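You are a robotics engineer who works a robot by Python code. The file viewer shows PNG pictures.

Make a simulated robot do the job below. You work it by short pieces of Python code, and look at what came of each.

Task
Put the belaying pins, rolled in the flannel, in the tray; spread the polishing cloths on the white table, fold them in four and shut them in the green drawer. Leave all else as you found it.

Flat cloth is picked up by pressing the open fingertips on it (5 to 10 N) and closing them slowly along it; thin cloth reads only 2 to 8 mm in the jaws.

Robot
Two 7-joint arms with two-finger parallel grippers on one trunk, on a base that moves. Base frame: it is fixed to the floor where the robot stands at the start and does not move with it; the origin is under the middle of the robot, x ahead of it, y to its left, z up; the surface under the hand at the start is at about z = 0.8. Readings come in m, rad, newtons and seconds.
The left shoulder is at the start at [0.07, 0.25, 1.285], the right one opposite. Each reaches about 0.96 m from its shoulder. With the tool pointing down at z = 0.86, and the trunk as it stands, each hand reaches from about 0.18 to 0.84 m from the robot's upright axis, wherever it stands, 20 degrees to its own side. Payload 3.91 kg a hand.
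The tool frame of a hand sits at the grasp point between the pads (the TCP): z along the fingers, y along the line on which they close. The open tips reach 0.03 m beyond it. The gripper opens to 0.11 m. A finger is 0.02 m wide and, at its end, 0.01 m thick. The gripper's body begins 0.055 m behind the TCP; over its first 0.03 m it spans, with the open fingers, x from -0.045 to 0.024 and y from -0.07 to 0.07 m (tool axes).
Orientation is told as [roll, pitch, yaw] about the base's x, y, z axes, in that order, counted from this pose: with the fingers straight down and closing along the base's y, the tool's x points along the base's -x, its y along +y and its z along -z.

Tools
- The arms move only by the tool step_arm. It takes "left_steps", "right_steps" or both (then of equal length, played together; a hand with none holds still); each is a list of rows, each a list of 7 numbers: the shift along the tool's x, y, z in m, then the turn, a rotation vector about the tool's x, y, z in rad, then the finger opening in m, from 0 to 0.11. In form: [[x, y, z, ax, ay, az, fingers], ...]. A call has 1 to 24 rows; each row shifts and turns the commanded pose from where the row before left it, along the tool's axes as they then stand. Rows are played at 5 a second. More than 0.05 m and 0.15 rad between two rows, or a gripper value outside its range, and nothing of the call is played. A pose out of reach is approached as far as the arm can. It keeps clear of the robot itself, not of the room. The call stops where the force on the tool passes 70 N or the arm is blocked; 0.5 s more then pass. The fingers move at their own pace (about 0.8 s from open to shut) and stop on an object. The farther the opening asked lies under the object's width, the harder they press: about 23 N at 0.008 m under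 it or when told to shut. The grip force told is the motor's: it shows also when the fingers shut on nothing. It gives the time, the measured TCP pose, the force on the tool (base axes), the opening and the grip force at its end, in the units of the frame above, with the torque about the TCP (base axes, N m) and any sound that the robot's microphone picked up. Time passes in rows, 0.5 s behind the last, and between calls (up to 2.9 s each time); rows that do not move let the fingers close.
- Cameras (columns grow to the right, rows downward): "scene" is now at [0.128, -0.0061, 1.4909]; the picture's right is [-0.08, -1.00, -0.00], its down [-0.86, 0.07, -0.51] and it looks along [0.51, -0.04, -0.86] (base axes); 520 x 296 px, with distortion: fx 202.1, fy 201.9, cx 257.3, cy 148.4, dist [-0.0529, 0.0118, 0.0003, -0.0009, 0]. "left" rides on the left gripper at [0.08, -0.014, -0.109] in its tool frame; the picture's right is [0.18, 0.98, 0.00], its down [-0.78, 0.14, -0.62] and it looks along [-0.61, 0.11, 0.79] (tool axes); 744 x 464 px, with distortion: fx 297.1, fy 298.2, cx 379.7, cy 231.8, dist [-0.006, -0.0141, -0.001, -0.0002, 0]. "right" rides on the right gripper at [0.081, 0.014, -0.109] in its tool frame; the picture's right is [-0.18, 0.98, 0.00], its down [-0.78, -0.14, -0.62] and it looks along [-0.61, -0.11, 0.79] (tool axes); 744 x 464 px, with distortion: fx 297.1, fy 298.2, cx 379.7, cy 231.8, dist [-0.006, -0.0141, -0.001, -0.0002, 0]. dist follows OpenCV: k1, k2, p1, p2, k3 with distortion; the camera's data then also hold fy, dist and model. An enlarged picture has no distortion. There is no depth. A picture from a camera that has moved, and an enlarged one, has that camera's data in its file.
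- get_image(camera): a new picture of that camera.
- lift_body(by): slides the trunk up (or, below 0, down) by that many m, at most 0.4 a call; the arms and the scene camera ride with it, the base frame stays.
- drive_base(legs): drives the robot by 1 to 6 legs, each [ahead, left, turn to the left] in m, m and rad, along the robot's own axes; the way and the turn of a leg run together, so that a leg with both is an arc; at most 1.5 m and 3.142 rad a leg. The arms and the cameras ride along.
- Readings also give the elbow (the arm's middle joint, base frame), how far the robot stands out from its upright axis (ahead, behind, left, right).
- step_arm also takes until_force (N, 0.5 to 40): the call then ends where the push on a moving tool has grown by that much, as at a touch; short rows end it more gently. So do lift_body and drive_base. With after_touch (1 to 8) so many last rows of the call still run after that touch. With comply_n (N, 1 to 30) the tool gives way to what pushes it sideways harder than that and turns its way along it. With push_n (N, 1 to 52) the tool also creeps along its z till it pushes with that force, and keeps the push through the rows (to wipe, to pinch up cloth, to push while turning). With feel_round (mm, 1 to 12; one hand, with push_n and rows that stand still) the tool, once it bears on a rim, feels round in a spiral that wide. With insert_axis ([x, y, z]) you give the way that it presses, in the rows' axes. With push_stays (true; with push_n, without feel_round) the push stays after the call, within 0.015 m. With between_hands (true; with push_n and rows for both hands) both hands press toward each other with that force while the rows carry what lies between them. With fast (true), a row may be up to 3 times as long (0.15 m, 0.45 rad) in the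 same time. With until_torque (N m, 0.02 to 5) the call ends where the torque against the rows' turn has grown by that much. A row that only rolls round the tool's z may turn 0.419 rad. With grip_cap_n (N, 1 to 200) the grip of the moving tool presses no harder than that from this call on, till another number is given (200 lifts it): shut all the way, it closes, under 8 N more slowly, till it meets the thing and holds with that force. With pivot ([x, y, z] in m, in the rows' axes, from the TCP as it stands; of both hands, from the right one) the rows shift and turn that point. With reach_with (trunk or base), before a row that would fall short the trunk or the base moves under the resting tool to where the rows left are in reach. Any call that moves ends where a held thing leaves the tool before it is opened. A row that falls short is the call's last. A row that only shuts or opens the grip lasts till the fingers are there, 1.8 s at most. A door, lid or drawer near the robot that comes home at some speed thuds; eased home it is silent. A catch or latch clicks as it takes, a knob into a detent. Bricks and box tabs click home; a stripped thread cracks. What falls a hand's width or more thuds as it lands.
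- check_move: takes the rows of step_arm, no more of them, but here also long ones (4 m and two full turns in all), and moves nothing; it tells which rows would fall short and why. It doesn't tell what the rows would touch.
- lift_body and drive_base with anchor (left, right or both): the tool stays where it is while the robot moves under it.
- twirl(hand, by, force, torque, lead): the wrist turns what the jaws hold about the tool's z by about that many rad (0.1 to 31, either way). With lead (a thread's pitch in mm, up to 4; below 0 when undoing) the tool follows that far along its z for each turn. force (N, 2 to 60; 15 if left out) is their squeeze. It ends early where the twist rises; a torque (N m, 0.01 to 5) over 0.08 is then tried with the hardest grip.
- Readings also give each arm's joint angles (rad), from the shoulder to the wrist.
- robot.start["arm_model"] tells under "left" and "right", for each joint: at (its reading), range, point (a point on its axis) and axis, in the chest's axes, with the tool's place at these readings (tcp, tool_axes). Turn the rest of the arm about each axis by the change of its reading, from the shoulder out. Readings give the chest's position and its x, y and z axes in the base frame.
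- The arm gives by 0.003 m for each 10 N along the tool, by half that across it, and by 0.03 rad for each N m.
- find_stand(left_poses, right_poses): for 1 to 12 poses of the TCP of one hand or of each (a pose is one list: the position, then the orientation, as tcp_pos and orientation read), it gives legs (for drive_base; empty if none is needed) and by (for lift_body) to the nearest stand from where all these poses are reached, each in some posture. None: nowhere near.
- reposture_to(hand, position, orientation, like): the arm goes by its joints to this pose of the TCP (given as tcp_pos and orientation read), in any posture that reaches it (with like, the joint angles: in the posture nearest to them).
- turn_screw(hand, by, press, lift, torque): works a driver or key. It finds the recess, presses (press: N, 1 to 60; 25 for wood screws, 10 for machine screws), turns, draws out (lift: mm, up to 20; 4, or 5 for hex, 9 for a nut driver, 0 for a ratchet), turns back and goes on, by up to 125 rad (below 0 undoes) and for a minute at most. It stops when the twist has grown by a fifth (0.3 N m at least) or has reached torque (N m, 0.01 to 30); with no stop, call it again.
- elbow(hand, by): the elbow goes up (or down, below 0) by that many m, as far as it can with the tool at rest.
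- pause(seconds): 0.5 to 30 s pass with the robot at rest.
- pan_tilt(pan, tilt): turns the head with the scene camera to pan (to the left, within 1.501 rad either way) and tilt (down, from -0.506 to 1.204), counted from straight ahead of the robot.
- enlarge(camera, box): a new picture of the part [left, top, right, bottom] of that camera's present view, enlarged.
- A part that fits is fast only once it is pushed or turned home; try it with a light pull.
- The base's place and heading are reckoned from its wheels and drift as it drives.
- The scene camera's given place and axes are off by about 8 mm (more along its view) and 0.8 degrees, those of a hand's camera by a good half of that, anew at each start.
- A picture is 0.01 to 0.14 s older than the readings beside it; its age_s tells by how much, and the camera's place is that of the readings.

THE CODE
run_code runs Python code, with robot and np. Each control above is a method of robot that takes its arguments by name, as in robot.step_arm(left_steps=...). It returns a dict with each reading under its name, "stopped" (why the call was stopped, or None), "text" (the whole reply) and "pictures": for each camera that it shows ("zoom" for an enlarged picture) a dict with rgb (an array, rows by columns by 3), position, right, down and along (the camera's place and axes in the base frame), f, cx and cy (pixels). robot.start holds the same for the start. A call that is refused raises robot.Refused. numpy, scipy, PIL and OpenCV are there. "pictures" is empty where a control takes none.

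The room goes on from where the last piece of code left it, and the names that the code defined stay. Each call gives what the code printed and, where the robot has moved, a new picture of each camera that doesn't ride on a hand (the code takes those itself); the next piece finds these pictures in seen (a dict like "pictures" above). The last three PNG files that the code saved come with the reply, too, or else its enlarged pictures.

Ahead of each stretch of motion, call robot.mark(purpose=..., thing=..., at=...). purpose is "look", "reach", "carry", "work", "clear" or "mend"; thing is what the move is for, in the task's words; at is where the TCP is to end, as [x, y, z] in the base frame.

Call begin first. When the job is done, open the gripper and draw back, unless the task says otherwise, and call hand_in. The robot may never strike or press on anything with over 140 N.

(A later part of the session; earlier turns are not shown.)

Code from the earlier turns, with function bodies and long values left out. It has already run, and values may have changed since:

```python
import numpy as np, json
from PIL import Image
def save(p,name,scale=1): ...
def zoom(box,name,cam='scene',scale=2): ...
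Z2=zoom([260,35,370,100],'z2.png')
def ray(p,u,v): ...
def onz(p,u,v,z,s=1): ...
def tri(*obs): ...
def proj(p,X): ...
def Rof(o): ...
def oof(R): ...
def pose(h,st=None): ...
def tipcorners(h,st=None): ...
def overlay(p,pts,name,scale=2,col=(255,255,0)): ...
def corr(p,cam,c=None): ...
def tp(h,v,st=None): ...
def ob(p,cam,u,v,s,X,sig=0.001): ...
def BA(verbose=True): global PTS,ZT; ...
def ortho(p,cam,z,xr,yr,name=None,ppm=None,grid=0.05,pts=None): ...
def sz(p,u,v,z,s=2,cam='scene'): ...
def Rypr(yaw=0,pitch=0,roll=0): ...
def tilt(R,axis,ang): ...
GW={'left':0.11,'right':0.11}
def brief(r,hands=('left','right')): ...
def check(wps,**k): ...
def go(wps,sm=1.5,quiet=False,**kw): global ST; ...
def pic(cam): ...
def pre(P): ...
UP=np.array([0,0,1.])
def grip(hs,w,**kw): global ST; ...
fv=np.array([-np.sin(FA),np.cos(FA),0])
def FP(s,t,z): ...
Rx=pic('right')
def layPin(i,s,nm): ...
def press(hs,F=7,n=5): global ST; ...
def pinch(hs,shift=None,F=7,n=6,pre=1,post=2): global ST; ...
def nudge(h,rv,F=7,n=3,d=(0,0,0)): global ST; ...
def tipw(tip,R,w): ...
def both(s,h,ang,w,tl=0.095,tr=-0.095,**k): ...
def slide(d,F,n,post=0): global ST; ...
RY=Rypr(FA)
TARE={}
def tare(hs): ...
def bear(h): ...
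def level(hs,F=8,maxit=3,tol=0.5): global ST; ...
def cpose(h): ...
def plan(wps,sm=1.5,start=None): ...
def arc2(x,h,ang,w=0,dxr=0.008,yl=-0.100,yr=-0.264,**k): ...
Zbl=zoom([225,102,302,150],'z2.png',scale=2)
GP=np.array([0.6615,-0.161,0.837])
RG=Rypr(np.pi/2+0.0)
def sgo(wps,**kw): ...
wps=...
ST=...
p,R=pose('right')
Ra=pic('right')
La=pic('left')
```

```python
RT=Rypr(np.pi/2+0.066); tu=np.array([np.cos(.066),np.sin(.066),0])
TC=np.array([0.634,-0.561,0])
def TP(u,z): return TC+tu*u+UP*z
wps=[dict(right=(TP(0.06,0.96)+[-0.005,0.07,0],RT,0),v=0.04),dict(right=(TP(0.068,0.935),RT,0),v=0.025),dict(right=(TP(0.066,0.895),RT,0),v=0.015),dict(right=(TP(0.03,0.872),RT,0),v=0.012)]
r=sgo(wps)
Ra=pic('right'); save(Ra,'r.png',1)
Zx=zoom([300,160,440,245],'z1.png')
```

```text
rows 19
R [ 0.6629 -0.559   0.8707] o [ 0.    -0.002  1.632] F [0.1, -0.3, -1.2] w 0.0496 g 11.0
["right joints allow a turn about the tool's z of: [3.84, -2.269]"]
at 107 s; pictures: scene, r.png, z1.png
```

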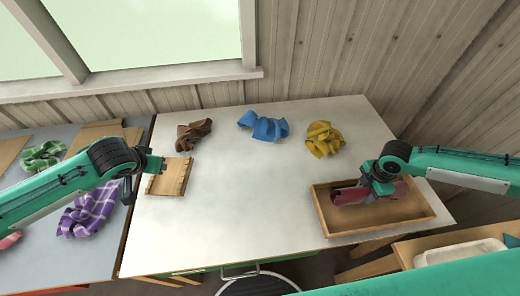

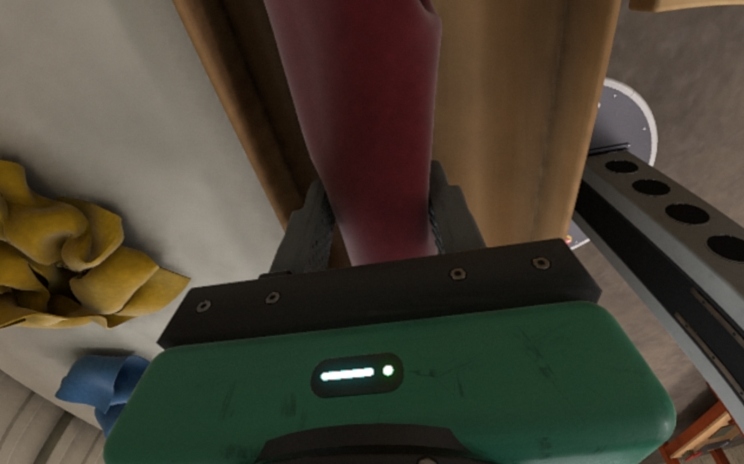

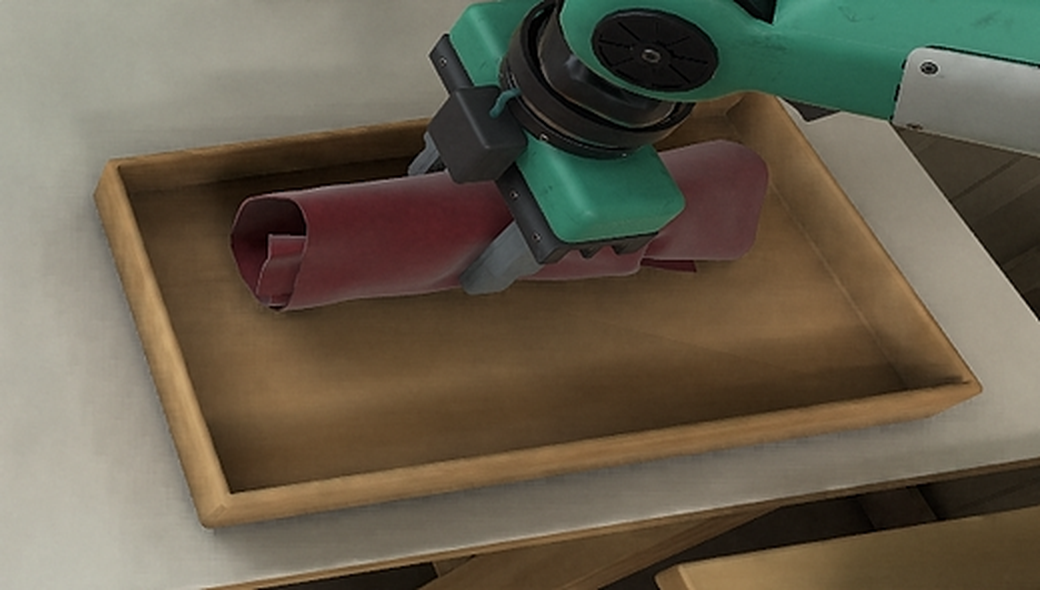

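```python
go([dict(right=(TP(0.003,0.853),RT,0),v=0.01)],sm=1)
go([dict(right=(TP(-0.008,0.838),RT,0),v=0.005)],sm=0.3,until_force=3)
Ra=pic('right'); save(Ra,'r.png',1)
Zx=zoom([300,160,440,245],'z1.png')
```

```text
rows 5
R [ 0.6369 -0.5605  0.8531] o [ 0.    -0.002  1.632] F [0.0, -0.1, -1.0] w 0.0496 g 11.1
["right joints allow a turn about the tool's z of: [3.665, -2.269]"]
rows 5
R [ 0.628  -0.5616  0.8422] o [ 0.002 -0.003  1.641] F [0.0, -0.3, 0.5] w 0.0493 g 10.8
STOPPED: stopped in row 5 (right hand): the force on the tool changed by as much as was asked; the commanded pose now lies on the row's line, as far along as the tool got
["right joints allow a turn about the tool's z of: [3.665, -2.269]", "stopped in row 5 (right hand): the force on the tool changed by as much as was asked; the commanded pose now lies on the row's line, as far along as the tool got"]
at 110 s; pictures: scene, r.png, z1.png
```

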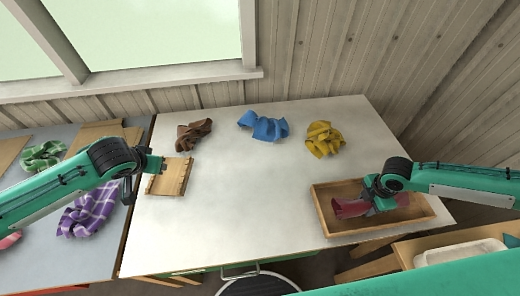

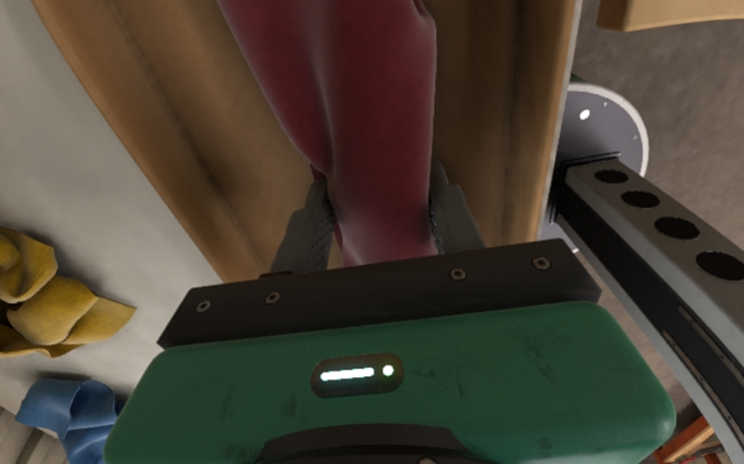

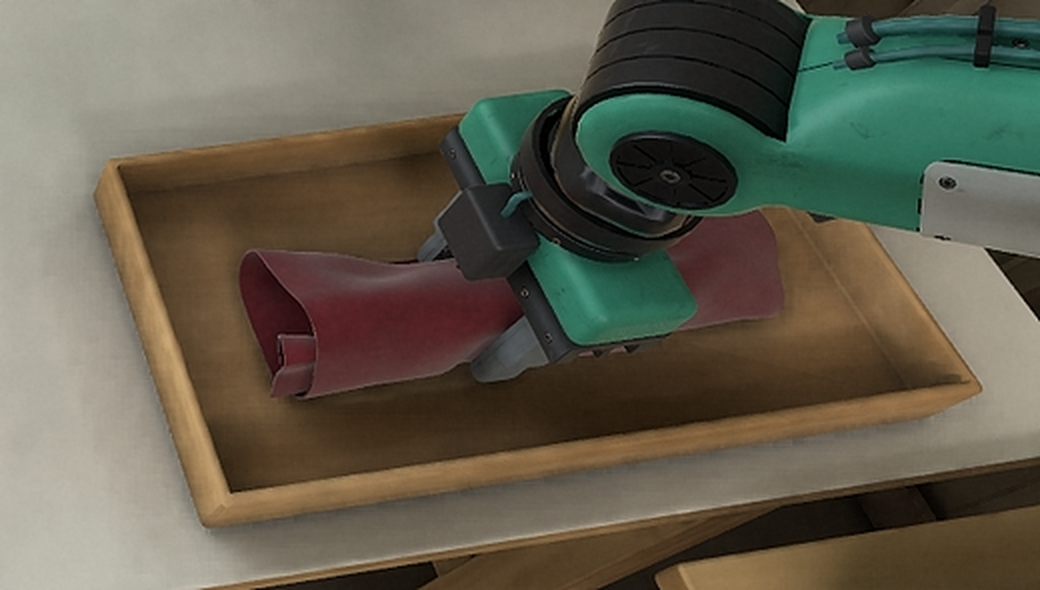

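```python
p,R=pose('right')
robot.mark(purpose="clear",thing="the belaying pins rolled in the flannel",at=(p+UP*0.1).tolist())
GW['right']=0.05
go([dict(right=(p+UP*0.002,R,0.082),n=5),dict(right=(p+UP*0.075,R,0.085),v=0.025),dict(right=([0.76,-0.50,0.98],tilt(Rypr(0.8),fv,-0.3),0.05))],grip_cap_n=200)
Ra=pic('right'); save(Ra,'r.png',1)
Zx=zoom([300,160,440,245],'z1.png'); Zy=zoom([322,185,372,220],'z2.png')
```

```text
rows 16
R [ 0.7605 -0.4988  0.9802] o [-0.213 -0.217  0.822] F [0.3, -0.9, 0.3] w 0.0491 g 0.1
["right joints allow a turn about the tool's z of: [3.491, -3.142]"]
at 119 s; pictures: scene, r.png, z1.png, z2.png
```

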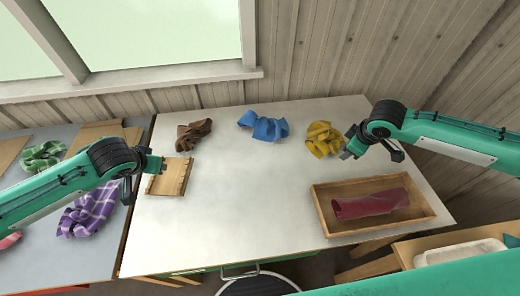

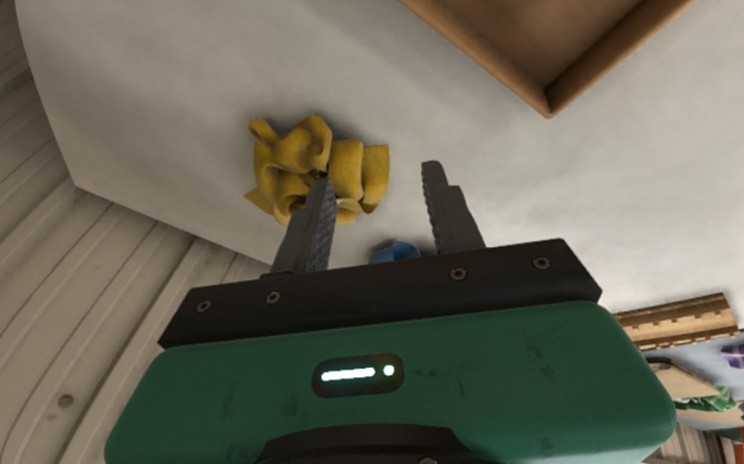

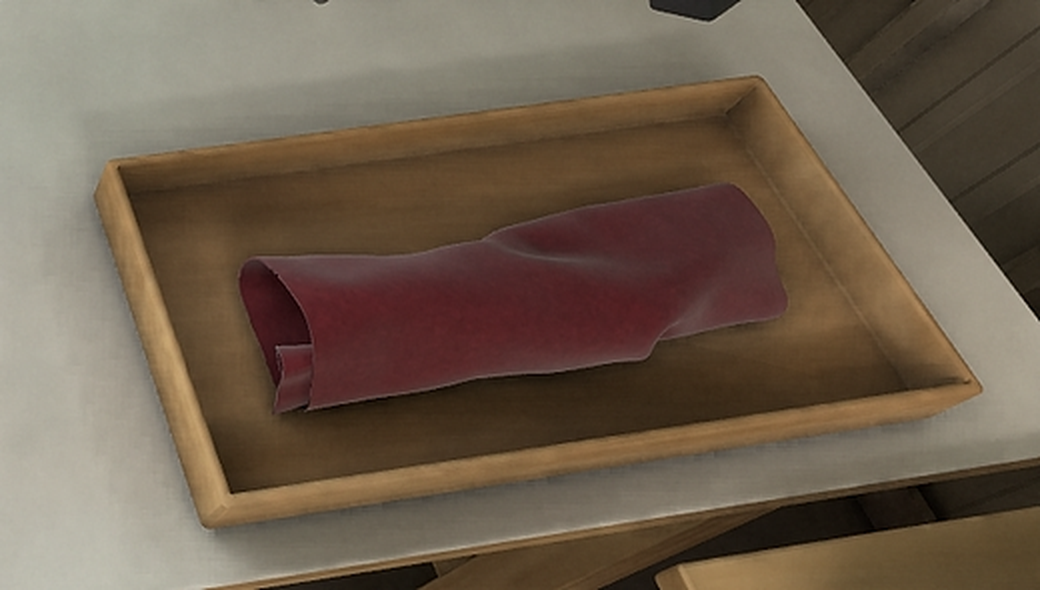

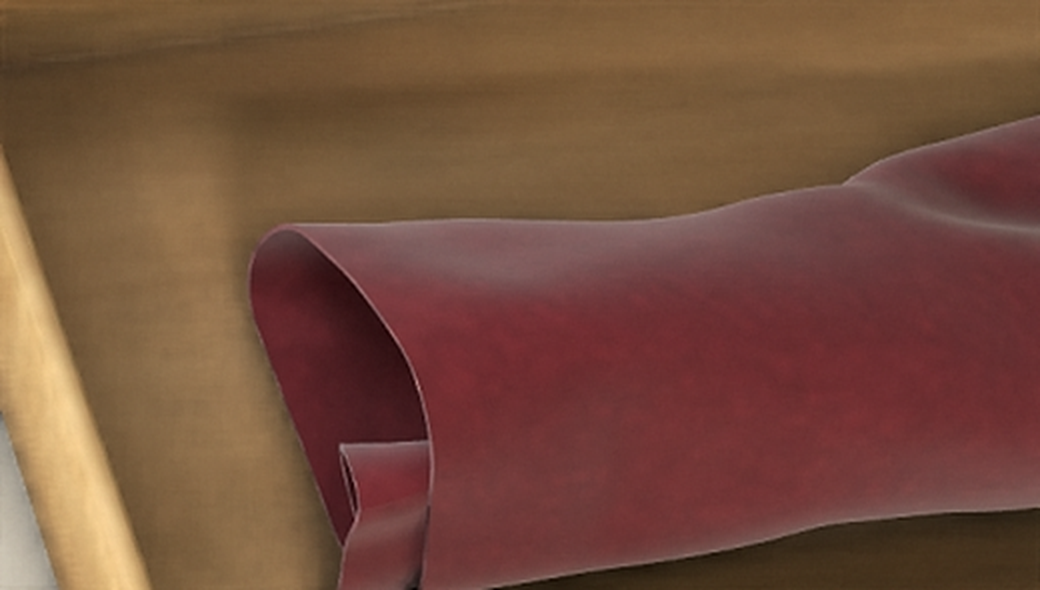

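```python
def C(p,cam='scene'): return corr(p,cam)
print('A',tri((C(Zbl),377,437,2),(C(Rx,'right'),305,619,2)),tri((C(Zbl),377,437,2),(C(Z2),235,326,2)), sz(Zbl,377,437,0.802))
print('B',tri((C(Zbl),686,255,2),(C(Z2),440,203,2)),tri((C(Zbl),686,255,2),(C(Rx,'right'),25,528,2)))
print('tip',tri((C(Zbl),763,181,2),(C(Z2),481,164,2)),tri((C(Zbl),763,181,2),(C(Rx,'right'),25,528,2)))
print('C',tri((C(Zbl),238,310,2),(C(Z2),135,256,2)))
La=pic('left'); Lbl=zoom([40,160,260,280],'z1.png',cam='left',scale=1.5)
im=Image.fromarray(Rx['rgb']).crop((0,210,200,370)).resize((1000,800),Image.LANCZOS); im.save('z2.png')
```

```text
A (array([ 0.9828, -0.1932,  0.8061]), [0.0015, 0.0015]) (array([ 0.9815, -0.1933,  0.8047]), [0.0006, 0.0006]) [ 0.9844 -0.1928  0.802 ]
B (array([ 1.0155, -0.309 ,  0.8539]), [0.0018, 0.0018]) (array([ 1.0639, -0.3243,  0.8292]), [0.0183, 0.0183])
tip (array([ 1.0608, -0.3441,  0.8455]), [0.0014, 0.0014]) (array([ 1.0557, -0.3415,  0.8512]), [0.0004, 0.0004])
C (array([ 1.0536, -0.1431,  0.8013]), [0.0003, 0.0003])
at 119 s; pictures: z1.png, z2.png
```

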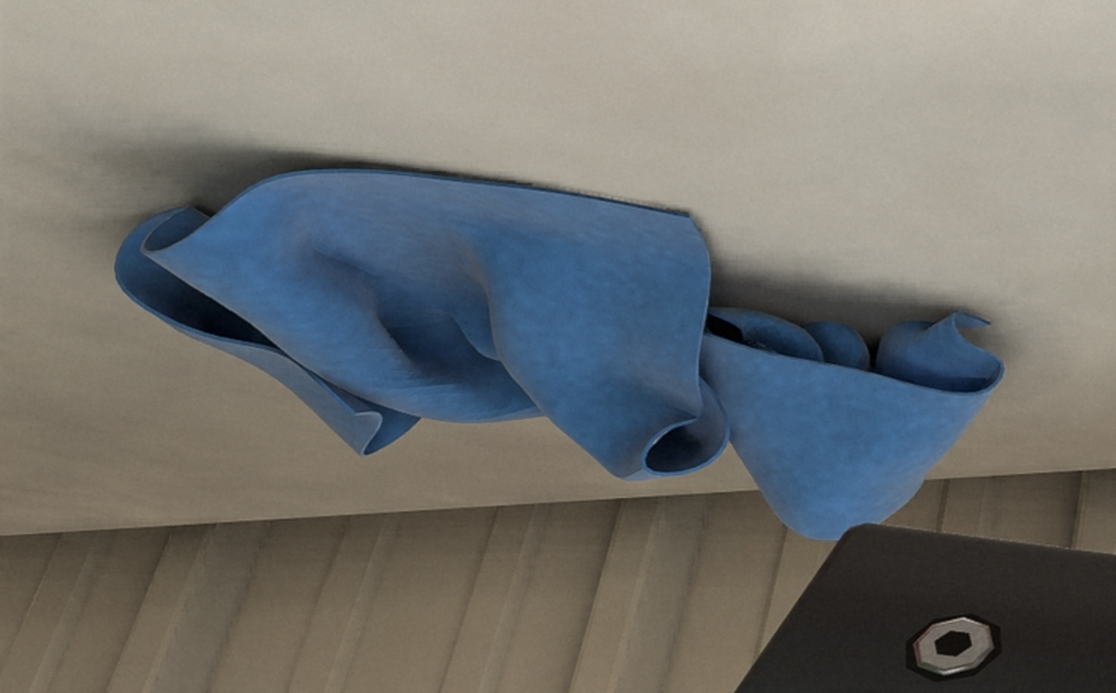

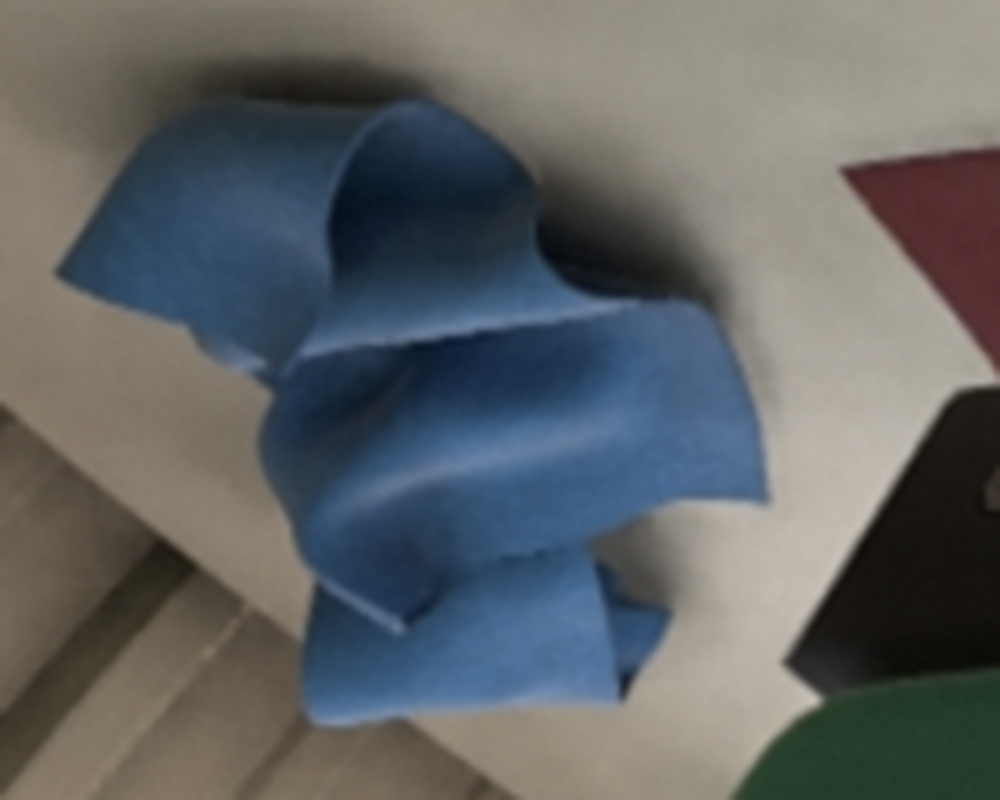

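```python
def Rfw(yaw,t):
    R=Rypr(yaw); return tilt(R,R[:,1],-t)
def contact_pose(c,R,w,h=0.0):
    # lowest edge of the fingertips at point c (+h up)
    sx=-np.sign(R[2,0]) if abs(R[2,0])>0.05 else 0
    return (np.array(c,float)+UP*h-R@np.array([0.009*sx,0,0.03]),R,w)
def bear(h):
    p,R=pose(h); F=np.array(ST[h+'_wrist_force'])-TARE[h][0]; M=np.array(ST[h+'_moment'])-TARE[h][1]
    sx=-np.sign(R[2,0]) if abs(R[2,0])>0.05 else 0
    c=R@np.array([0.009*sx,0,0.03]); Mc=M-np.cross(c,F); a=np.cross(R[:,1],UP); a/=np.linalg.norm(a)
    return (Mc@a/F[2] if F[2]>1 else np.nan),F,a
def axis_kw(hs):
    _,R=pose(hs[0])
    return {} if R[2,2]<-0.99 else {'insert_axis':[float(x) for x in R.T@(-UP)]}
def press(hs,F=8,n=4):
    global ST
    hs=[hs] if isinstance(hs,str) else hs
    r=robot.step_arm(**{h+'_steps':[[0,0,0,0,0,0,GW[h]]]*n for h in hs},push_n=F,**axis_kw(hs)); ST=r; brief(r,hs); return r
def level(hs,F=8,maxit=3,tol=0.55):
    global ST
    for it in range(maxit+1):
        rows={};bad=False
        for h in hs:
            ry,Fb,ax=bear(h); half=GW[h]/2+0.004; print(h,'bear',round(ry/half,2),Fb)
            a=0.
            if np.isnan(ry) or Fb[2]<F*0.55: bad=True
            elif abs(ry/half)>tol: a=np.sign(ry)*(0.009 if abs(ry/half)>0.8 else 0.004); bad=True
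            _,R=pose(h)
            rows[h+'_steps']=[[0,0,0,*map(float,R.T@ax*a),GW[h]]]+[[0,0,0,0,0,0,GW[h]]]*2
        if not bad or it==maxit: return not bad
        ST=robot.step_arm(**rows,push_n=F,**axis_kw(hs))
def pinch(hs,shift=None,F=8,n=7,pre=0,post=2):
    global ST
    hs=[hs] if isinstance(hs,str) else hs
    rows={}
    for h in hs:
        _,R=pose(h); d=R.T@np.array(shift[h] if isinstance(shift,dict) else (shift if shift is not None else [0,0,0]),float)/n
        ws=list(np.linspace(GW[h],0.013,n)[1:])+[0]
        rows[h+'_steps']=[[0,0,0,0,0,0,GW[h]]]*pre+[[*map(float,d),0,0,0,float(w)] for w in ws]+[[0,0,0,0,0,0,0]]*post
    r=robot.step_arm(**rows,push_n=F,**axis_kw(hs)); ST=r
    for h in hs: GW[h]=0.
    brief(r,hs); return r
def brief(r,hands=('left','right')):
    for h in hands:
        print(h[0].upper(),np.array(r[h+'_tcp_pos']),'o',np.array(r[h+'_orientation']),'F',r[h+'_wrist_force'],'w',r[h+'_width'],'g',r[h+'_finger_force'])
    if r['stopped']: print('STOPPED:',r['stopped'])
    ex=[l for l in r['text'].split('\n') if l and not l.startswith(('left_','right_','clock','trunk travel','robot x','stands out','chest','head pan','left joints allow','right joints allow','stopped in'))]
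    if ex: print(ex)
RA=Rfw(-0.32,0.5); cA=np.array([0.984,-0.2245,0.803])
robot.mark(purpose="reach",thing="the blue polishing cloth",at=contact_pose(cA,RA,0.04)[0].tolist())
r=sgo([dict(left=contact_pose(cA+[-0.04,0.04,0],RA,0.04,0.10)),dict(left=contact_pose(cA+[-0.012,0.004,0],RA,0.04,0.035),v=0.03)])
La=pic('left'); save(La,'l.png',2)
ortho(La,'left',0.804,[0.92,1.06],[-0.31,-0.14],'z1.png',grid=0.01,pts=[cA])
```

```text
rows 13
L [ 0.9664 -0.2178  0.8695] o [ 0.004 -0.502 -0.321] F [-0.1, -0.6, 0.2] w 0.0391 g 0.1
at 123 s; pictures: scene, l.png, z1.png
```

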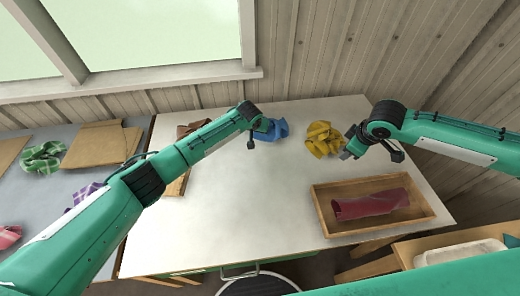

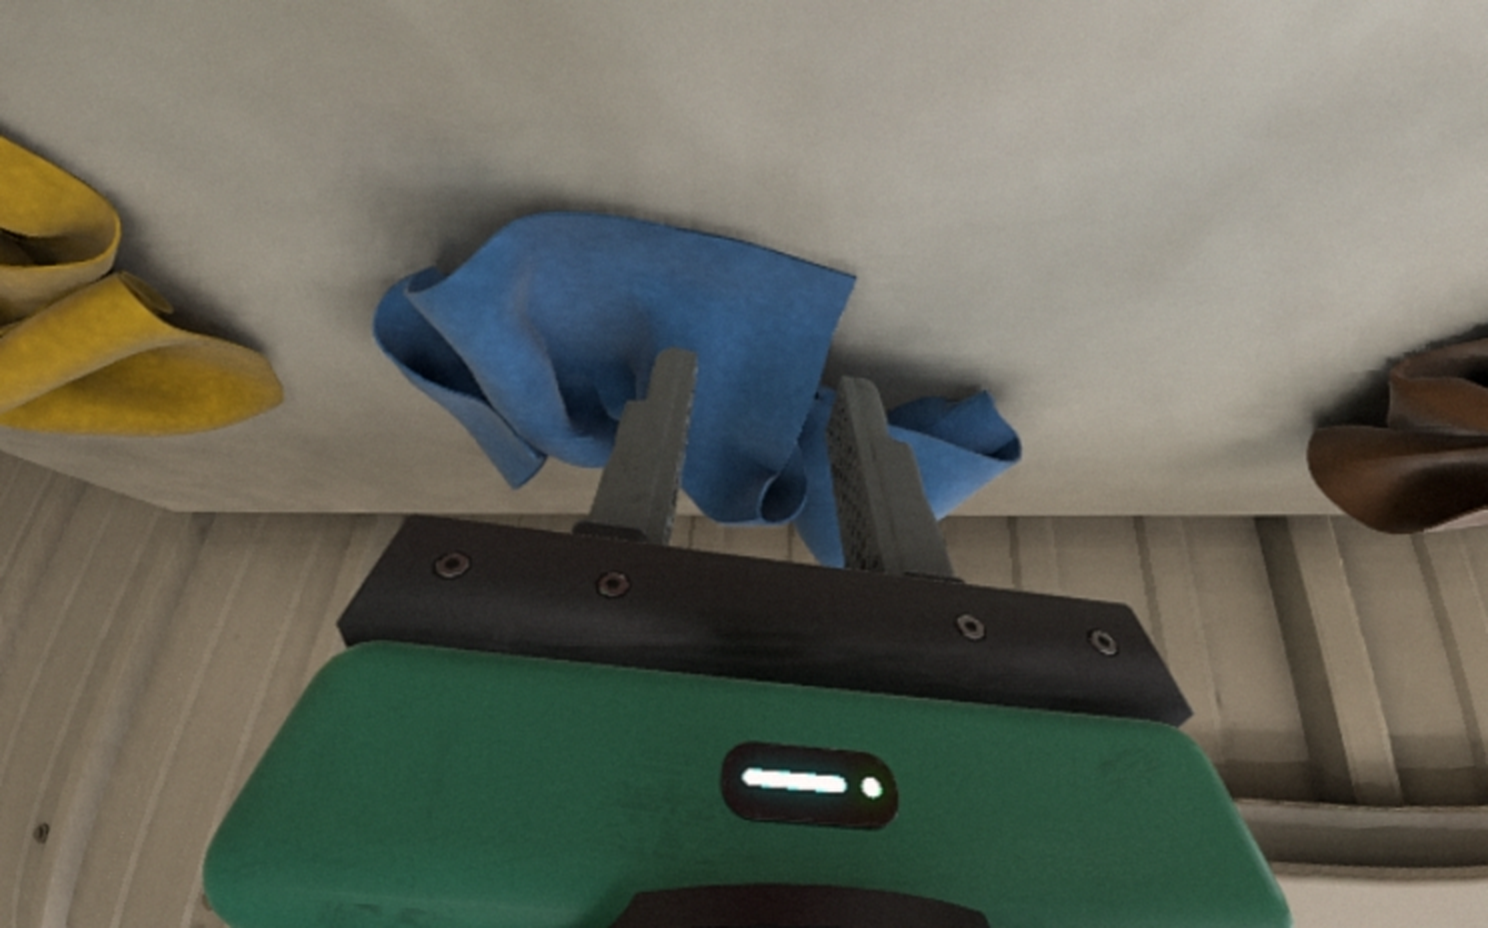

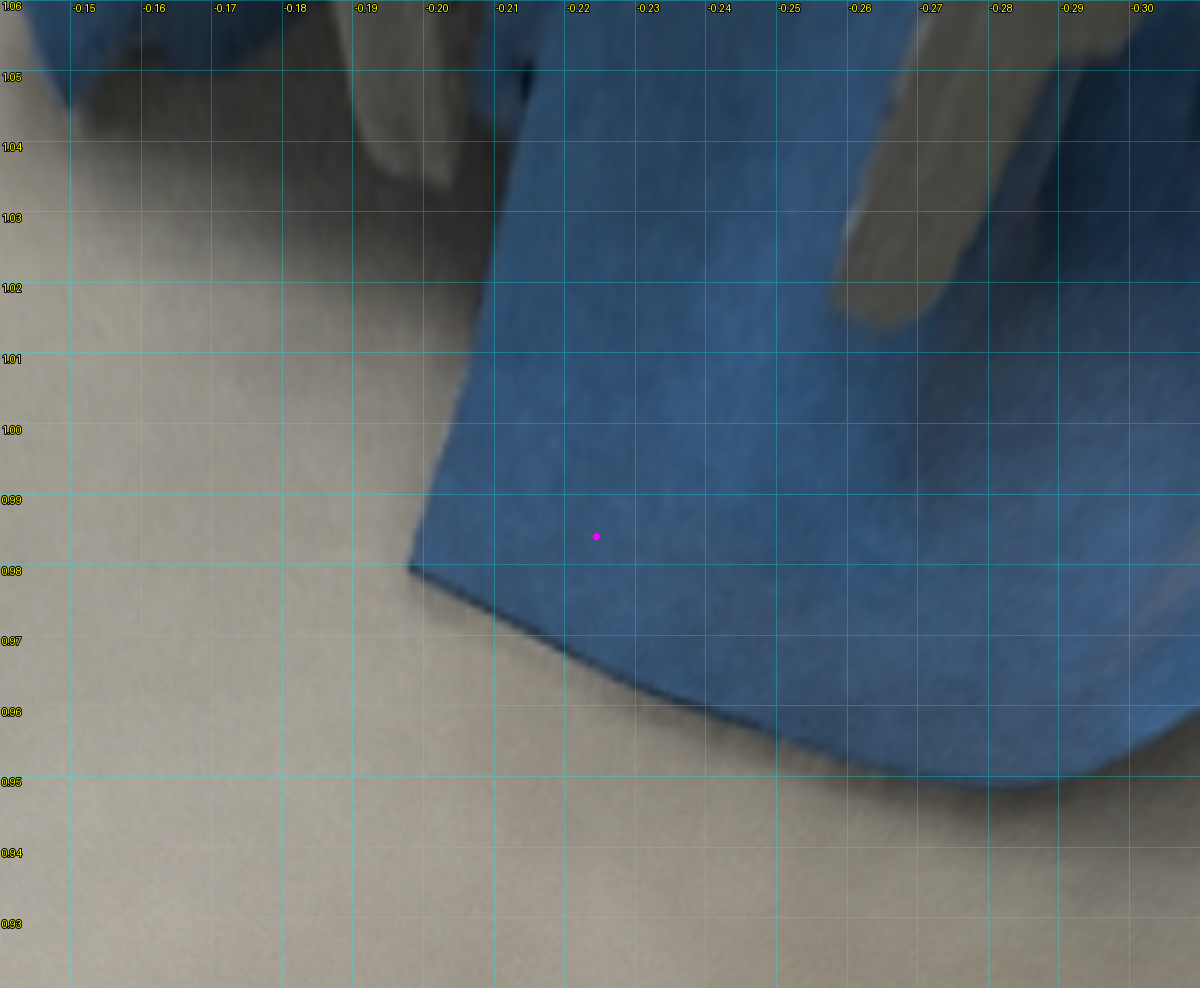

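```python
RA=Rfw(-0.42,0.5); cA=np.array([0.978,-0.2295,0.803])
go([dict(left=contact_pose(cA,RA,0.038,0.004),v=0.015)])
tare(['left'])
try:
    press('left',8,4)
    print(level(['left']))
except robot.Refused as e: print('REF',e)
La=pic('left'); save(La,'l.png',1)
```

```text
rows 4
L [ 0.9718 -0.2278  0.8371] o [-0.003 -0.497 -0.421] F [0.3, -0.3, 0.1] w 0.0391 g 0.1
L [ 0.9721 -0.228   0.8312] o [-0.003 -0.501 -0.423] F [-1.1, 0.3, 9.3] w 0.0363 g 0.5
left bear 0.03 [-1.4  0.6  9.2]
True
at 125 s; pictures: scene, l.png
```

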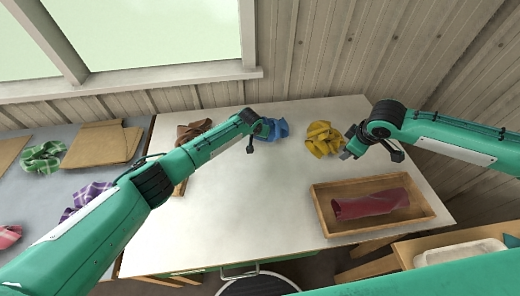

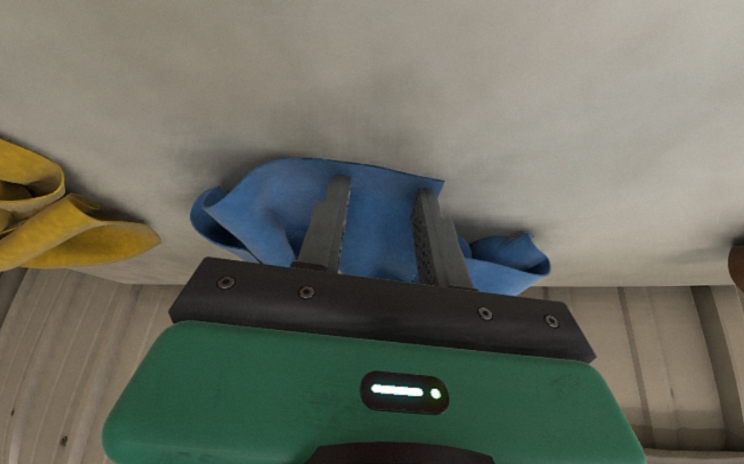

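```python
robot.mark(purpose="work",thing="the blue polishing cloth",at=pose('left')[0].tolist())
r=pinch('left',n=6)
La=pic('left'); save(La,'l.png',1)
```

```text
L [ 0.9724 -0.2273  0.8311] o [-0.007 -0.504 -0.421] F [0.3, 0.2, 8.8] w 0.0046 g 2.7
at 133 s; pictures: scene, l.png
```

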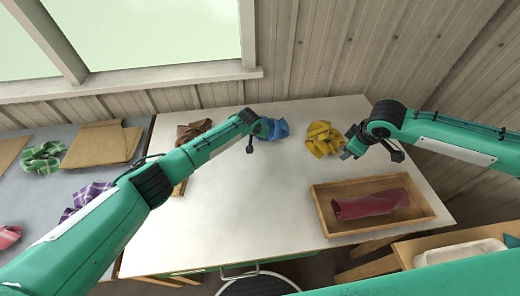

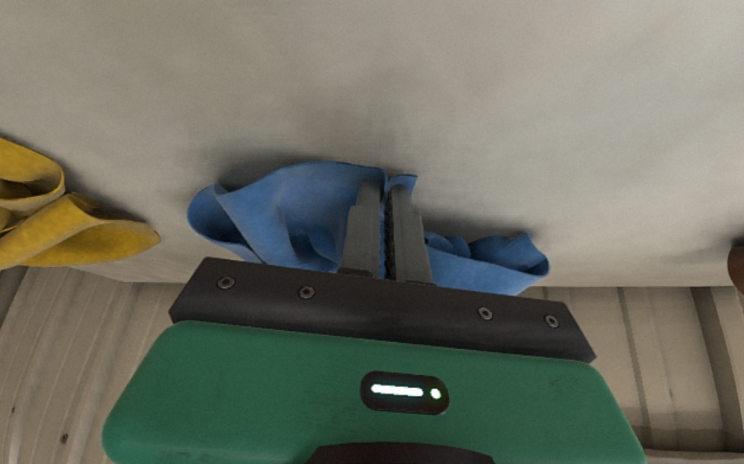

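```python
print(ST['text'])
grip('left',0.0); print(ST['clock'])
```

```text
clock: 132.7
left_tcp_pos: [0.9724, -0.2273, 0.8311]
left_orientation: [-0.007, -0.504, -0.421]
left_wrist_force: [0.3, 0.2, 8.8]
left_mean force: [0.77, 0.09, 8.0]
left_moment: [0.09, -0.04, 0.05]
left_width: 0.0046
left_finger_force: 2.7
left_joint angles: [0.96, -0.044, -1.241, 0.895, 0.667, -0.97, 0.468]
left_elbow: [0.6231, 0.0671, 1.0607]
right_tcp_pos: [0.7602, -0.4995, 0.98]
right_orientation: [-0.213, -0.216, 0.824]
right_wrist_force: [0.2, -0.1, 0.2]
right_mean force: [0.18, -0.29, 0.19]
right_moment: [0.01, 0.03, 0.01]
right_width: 0.0491
right_finger_force: 0.0
right_joint angles: [0.918, 1.262, -1.189, 2.154, 1.028, -1.29, 0.188]
right_elbow: [0.4679, -0.7859, 1.206]
left joints allow a turn about the tool's z of: [3.665, -2.793]
trunk travel left (down, up): [-0.72, 0.22]
robot x, y, heading: [0.2365, -0.1726, 0.071]
stands out: [0.76, 0.29, 0.31, 0.71]
chest position: [0.2428, -0.177, 1.2846]
chest axes: [[0.9974, 0.0714, -0.0031], [-0.0714, 0.9974, 0.0017], [0.0032, -0.0015, 1.0]]
head pan, tilt: [-0.15, 0.899]
L [ 0.9723 -0.2273  0.8311] o [-0.007 -0.506 -0.421] F [1.0, 0.0, 8.3] w 0.0046 g 2.6
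133.0
at 133 s; pictures: scene
```

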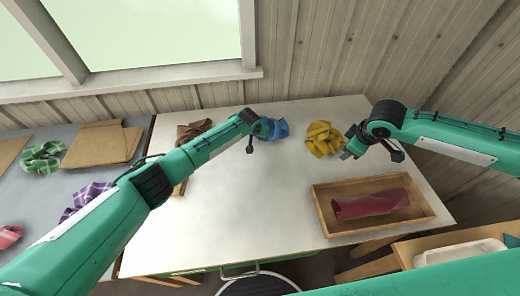

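```python
robot.mark(purpose="carry",thing="the blue polishing cloth",at=[0.72,-0.13,1.24])
p,R=pose('left')
r=go([dict(left=(p+UP*0.002,R,0),n=2)],sm=0.5); print(ST['clock'])
```

```text
rows 3
L [ 0.972  -0.2275  0.8318] o [-0.007 -0.501 -0.42 ] F [-0.2, -0.2, 0.2] w 0.0023 g 23.1
133.9
at 134 s; pictures: scene
```

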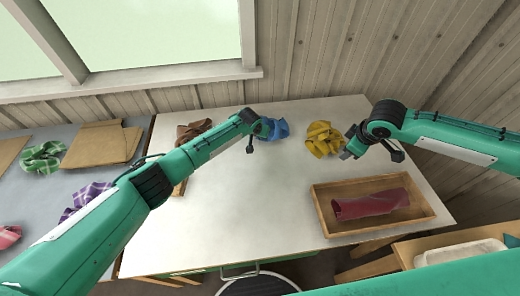

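```python
p,R=pose('left')
wps=[dict(left=(p+[-0.02,0.005,0.08],R,0),right=([0.755,-0.49,0.985],Rfw(0.9,0.45),0.05),v=0.03),
     dict(left=([0.86,-0.16,1.12],Rfw(-0.5,0.6),0),right=([0.75,-0.44,1.0],Rfw(1.15,0.9),0.05),v=0.04),
     dict(left=tipw([0.79,-0.11,1.235],Rfw(-0.55,0.7),0),right=tipw([0.75,-0.36,1.0],Rfw(1.35,1.2),0.05),v=0.03)]
r=sgo(wps)
robot.pause(seconds=1.0)
Ra=pic('right'); save(Ra,'r.png',1.5); La=pic('left'); save(La,'l.png',1)
Zx=zoom([160,70,330,220],'z1.png')
```

```text
rows 16
L [ 0.7734 -0.1007  1.2599] o [ 0.003 -0.698 -0.553] F [-0.5, -0.4, 0.0] w 0.0023 g 22.8
R [ 0.7437 -0.3877  1.0114] o [ 0.    -1.203  1.349] F [0.6, -2.0, 1.4] w 0.0491 g 0.1
at 140 s; pictures: scene, r.png, l.png, z1.png
```

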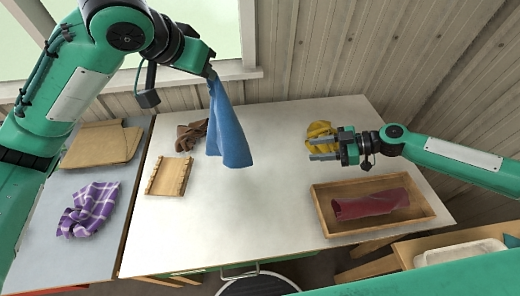

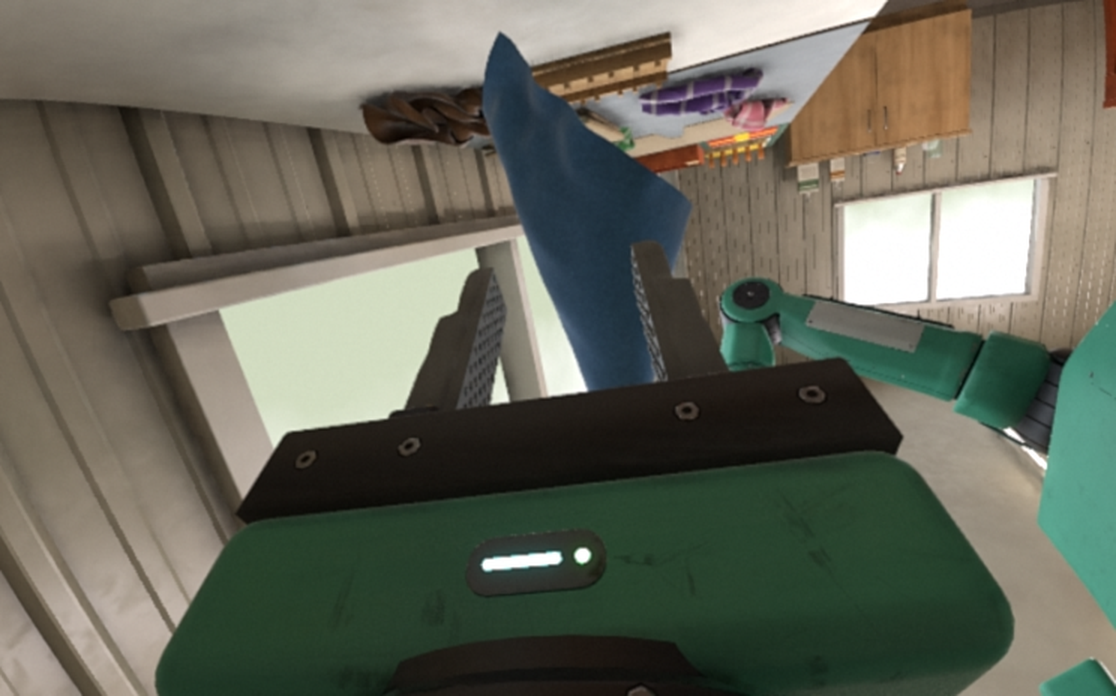

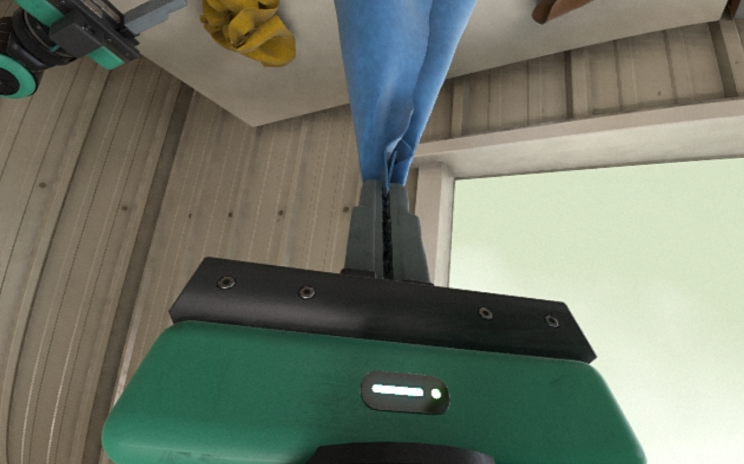

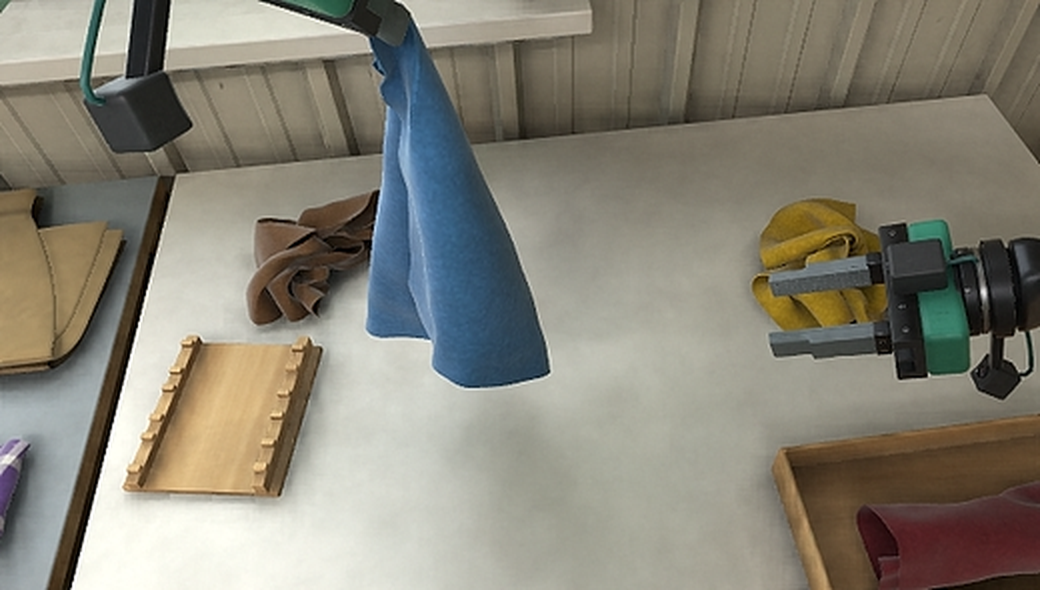

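```python
Zx=zoom([190,115,275,175],'z1.png')
Rz=zoom([280,10,520,270],'z2.png',cam='right',scale=1.5)
Lz=zoom([300,0,520,200],'z3.png',cam='left',scale=1.5)
```

```text
at 141 s; pictures: z1.png, z2.png, z3.png
```

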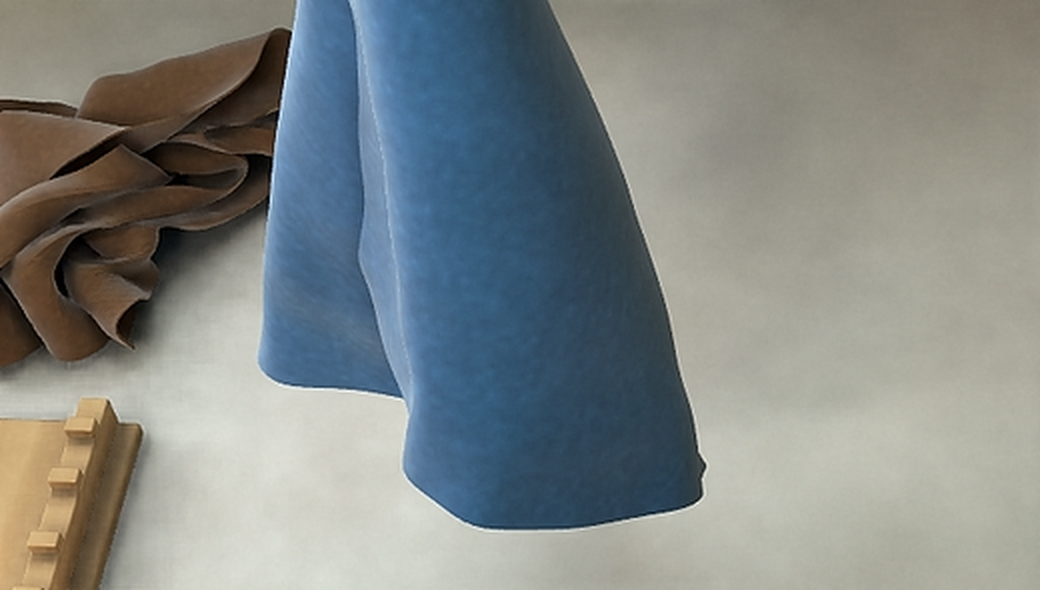

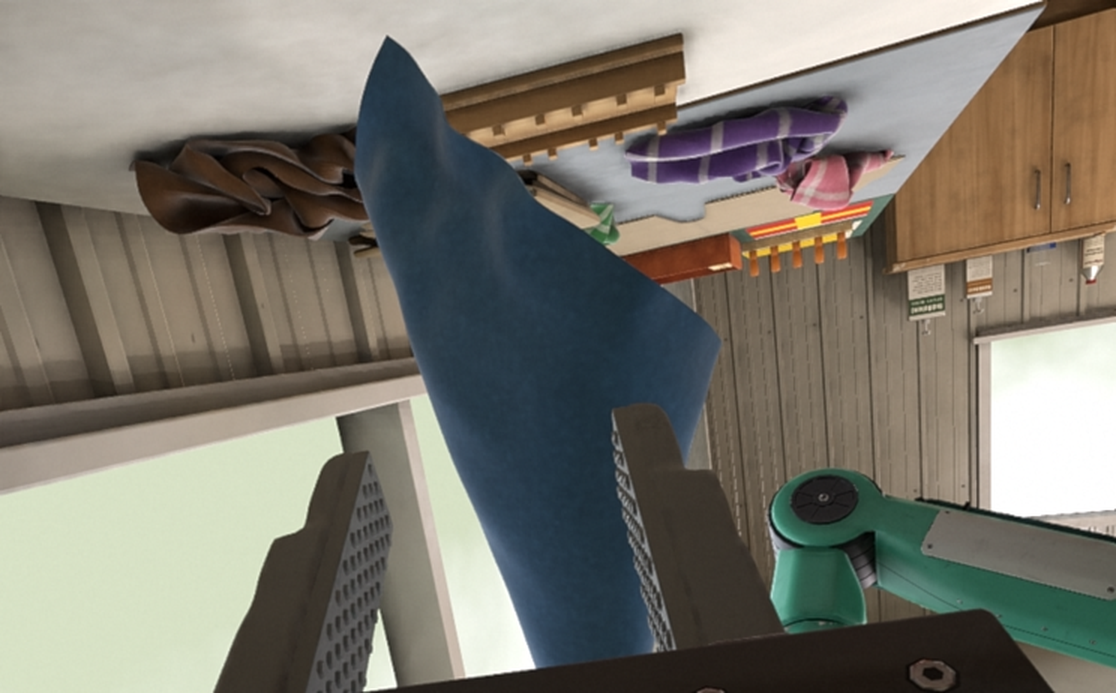

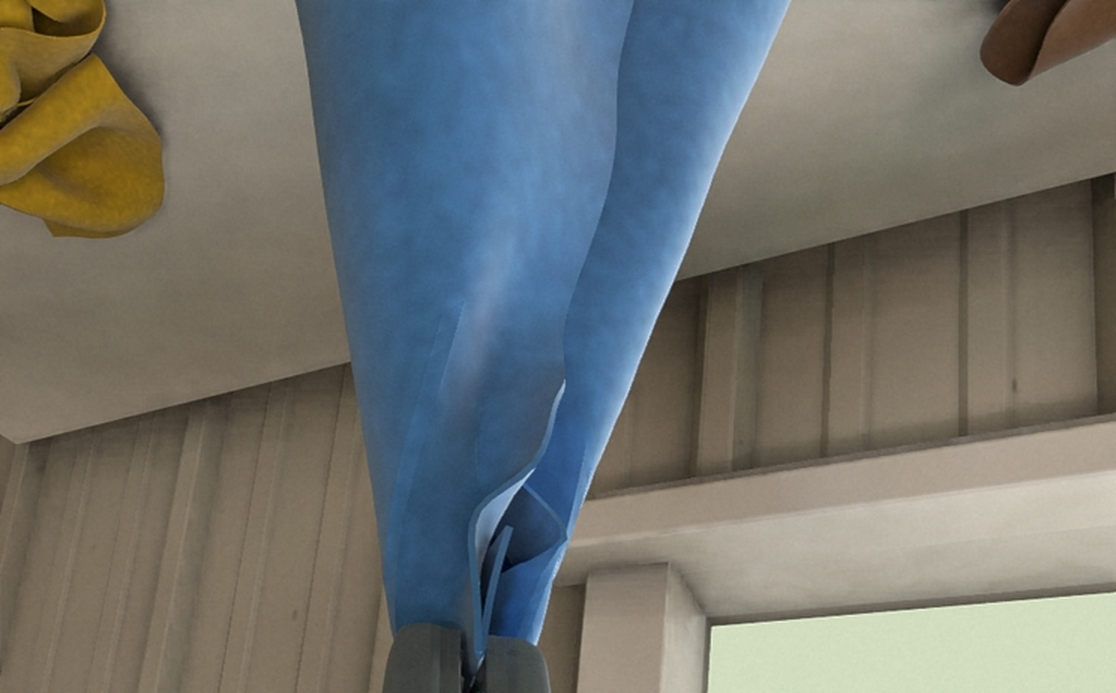

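```python
cs=C(Zx); cr=C(Rz,'right')
print('D',tri((cs,706,466,2),(cr,388,37,1.5)))
for uv in [(405,468),(470,525),(440,500),(410,420),(560,527)]:
    print(uv,tri((cs,*uv,2),(cr,720,342,1.5)),tri((cs,*uv,2),(cr,712,322,1.5))[1])
Zy=zoom([205,120,245,165],'z1.png')
im=Zy['rgb'].astype(float); im=np.clip((im-20)*1.6,0,255).astype(np.uint8); Image.fromarray(im).resize((1040,590),Image.LANCZOS).save('z1.png')
```

```text
D (array([ 0.8195, -0.1843,  0.8531]), [0.0033, 0.0033])
(405, 468) (array([ 0.718 , -0.0942,  0.9938]), [0.0072, 0.0072]) [0.0088, 0.0088]
(470, 525) (array([ 0.7102, -0.1129,  0.9884]), [0.0015, 0.0015]) [0.0001, 0.0001]
(440, 500) (array([ 0.7137, -0.1042,  0.9907]), [0.0023, 0.0023]) [0.0038, 0.0038]
(410, 420) (array([ 0.7237, -0.0962,  0.998 ]), [0.0143, 0.0143]) [0.016, 0.016]
(560, 527) (array([ 0.7088, -0.1396,  0.9874]), [0.0021, 0.0021]) [0.0008, 0.0008]
at 141 s; pictures: z1.png
```

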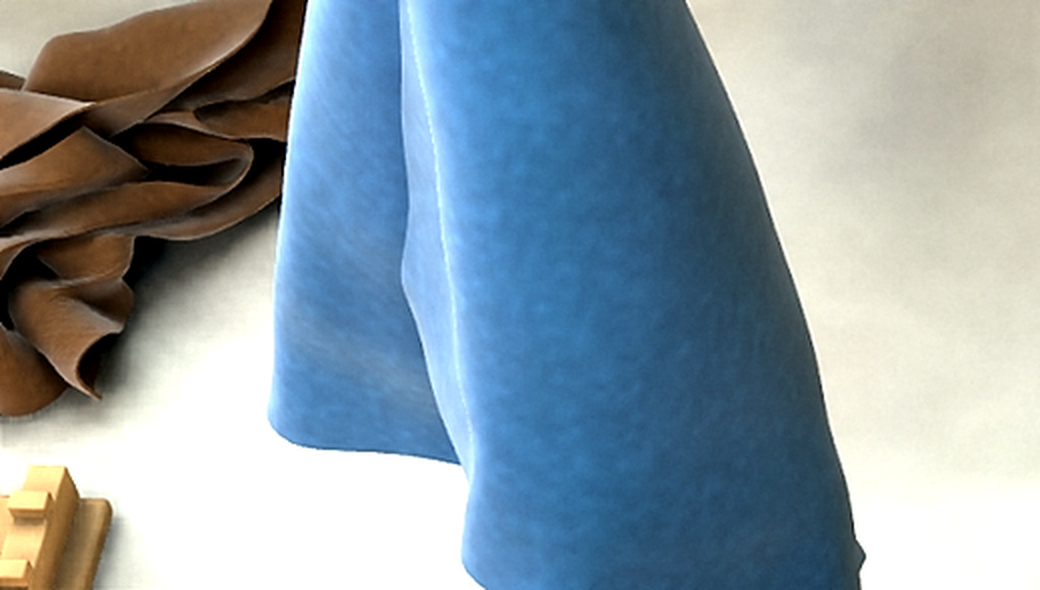

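```python
robot.mark(purpose="work",thing="the blue polishing cloth",at=[0.78,-0.09,1.26])
wps=[dict(left=tipw([0.785,-0.11,1.24],Rfw(0.3,0.0),0),w=0.12),dict(left=tipw([0.78,-0.11,1.245],Rfw(1.45,-0.85),0),w=0.11)]
r=sgo(wps)
robot.pause(seconds=1.0)
Ra=pic('right'); Rz=zoom([250,10,550,290],'r.png',cam='right',scale=1.5); La=pic('left'); save(La,'l.png',1)
Zx=zoom([170,80,310,210],'z1.png')
```

```text
rows 24
L [ 0.7832 -0.0873  1.2648] o [-0.002  0.855  1.45 ] F [-0.6, -0.2, -0.2] w 0.0023 g 22.7
at 148 s; pictures: scene, r.png, l.png, z1.png
```

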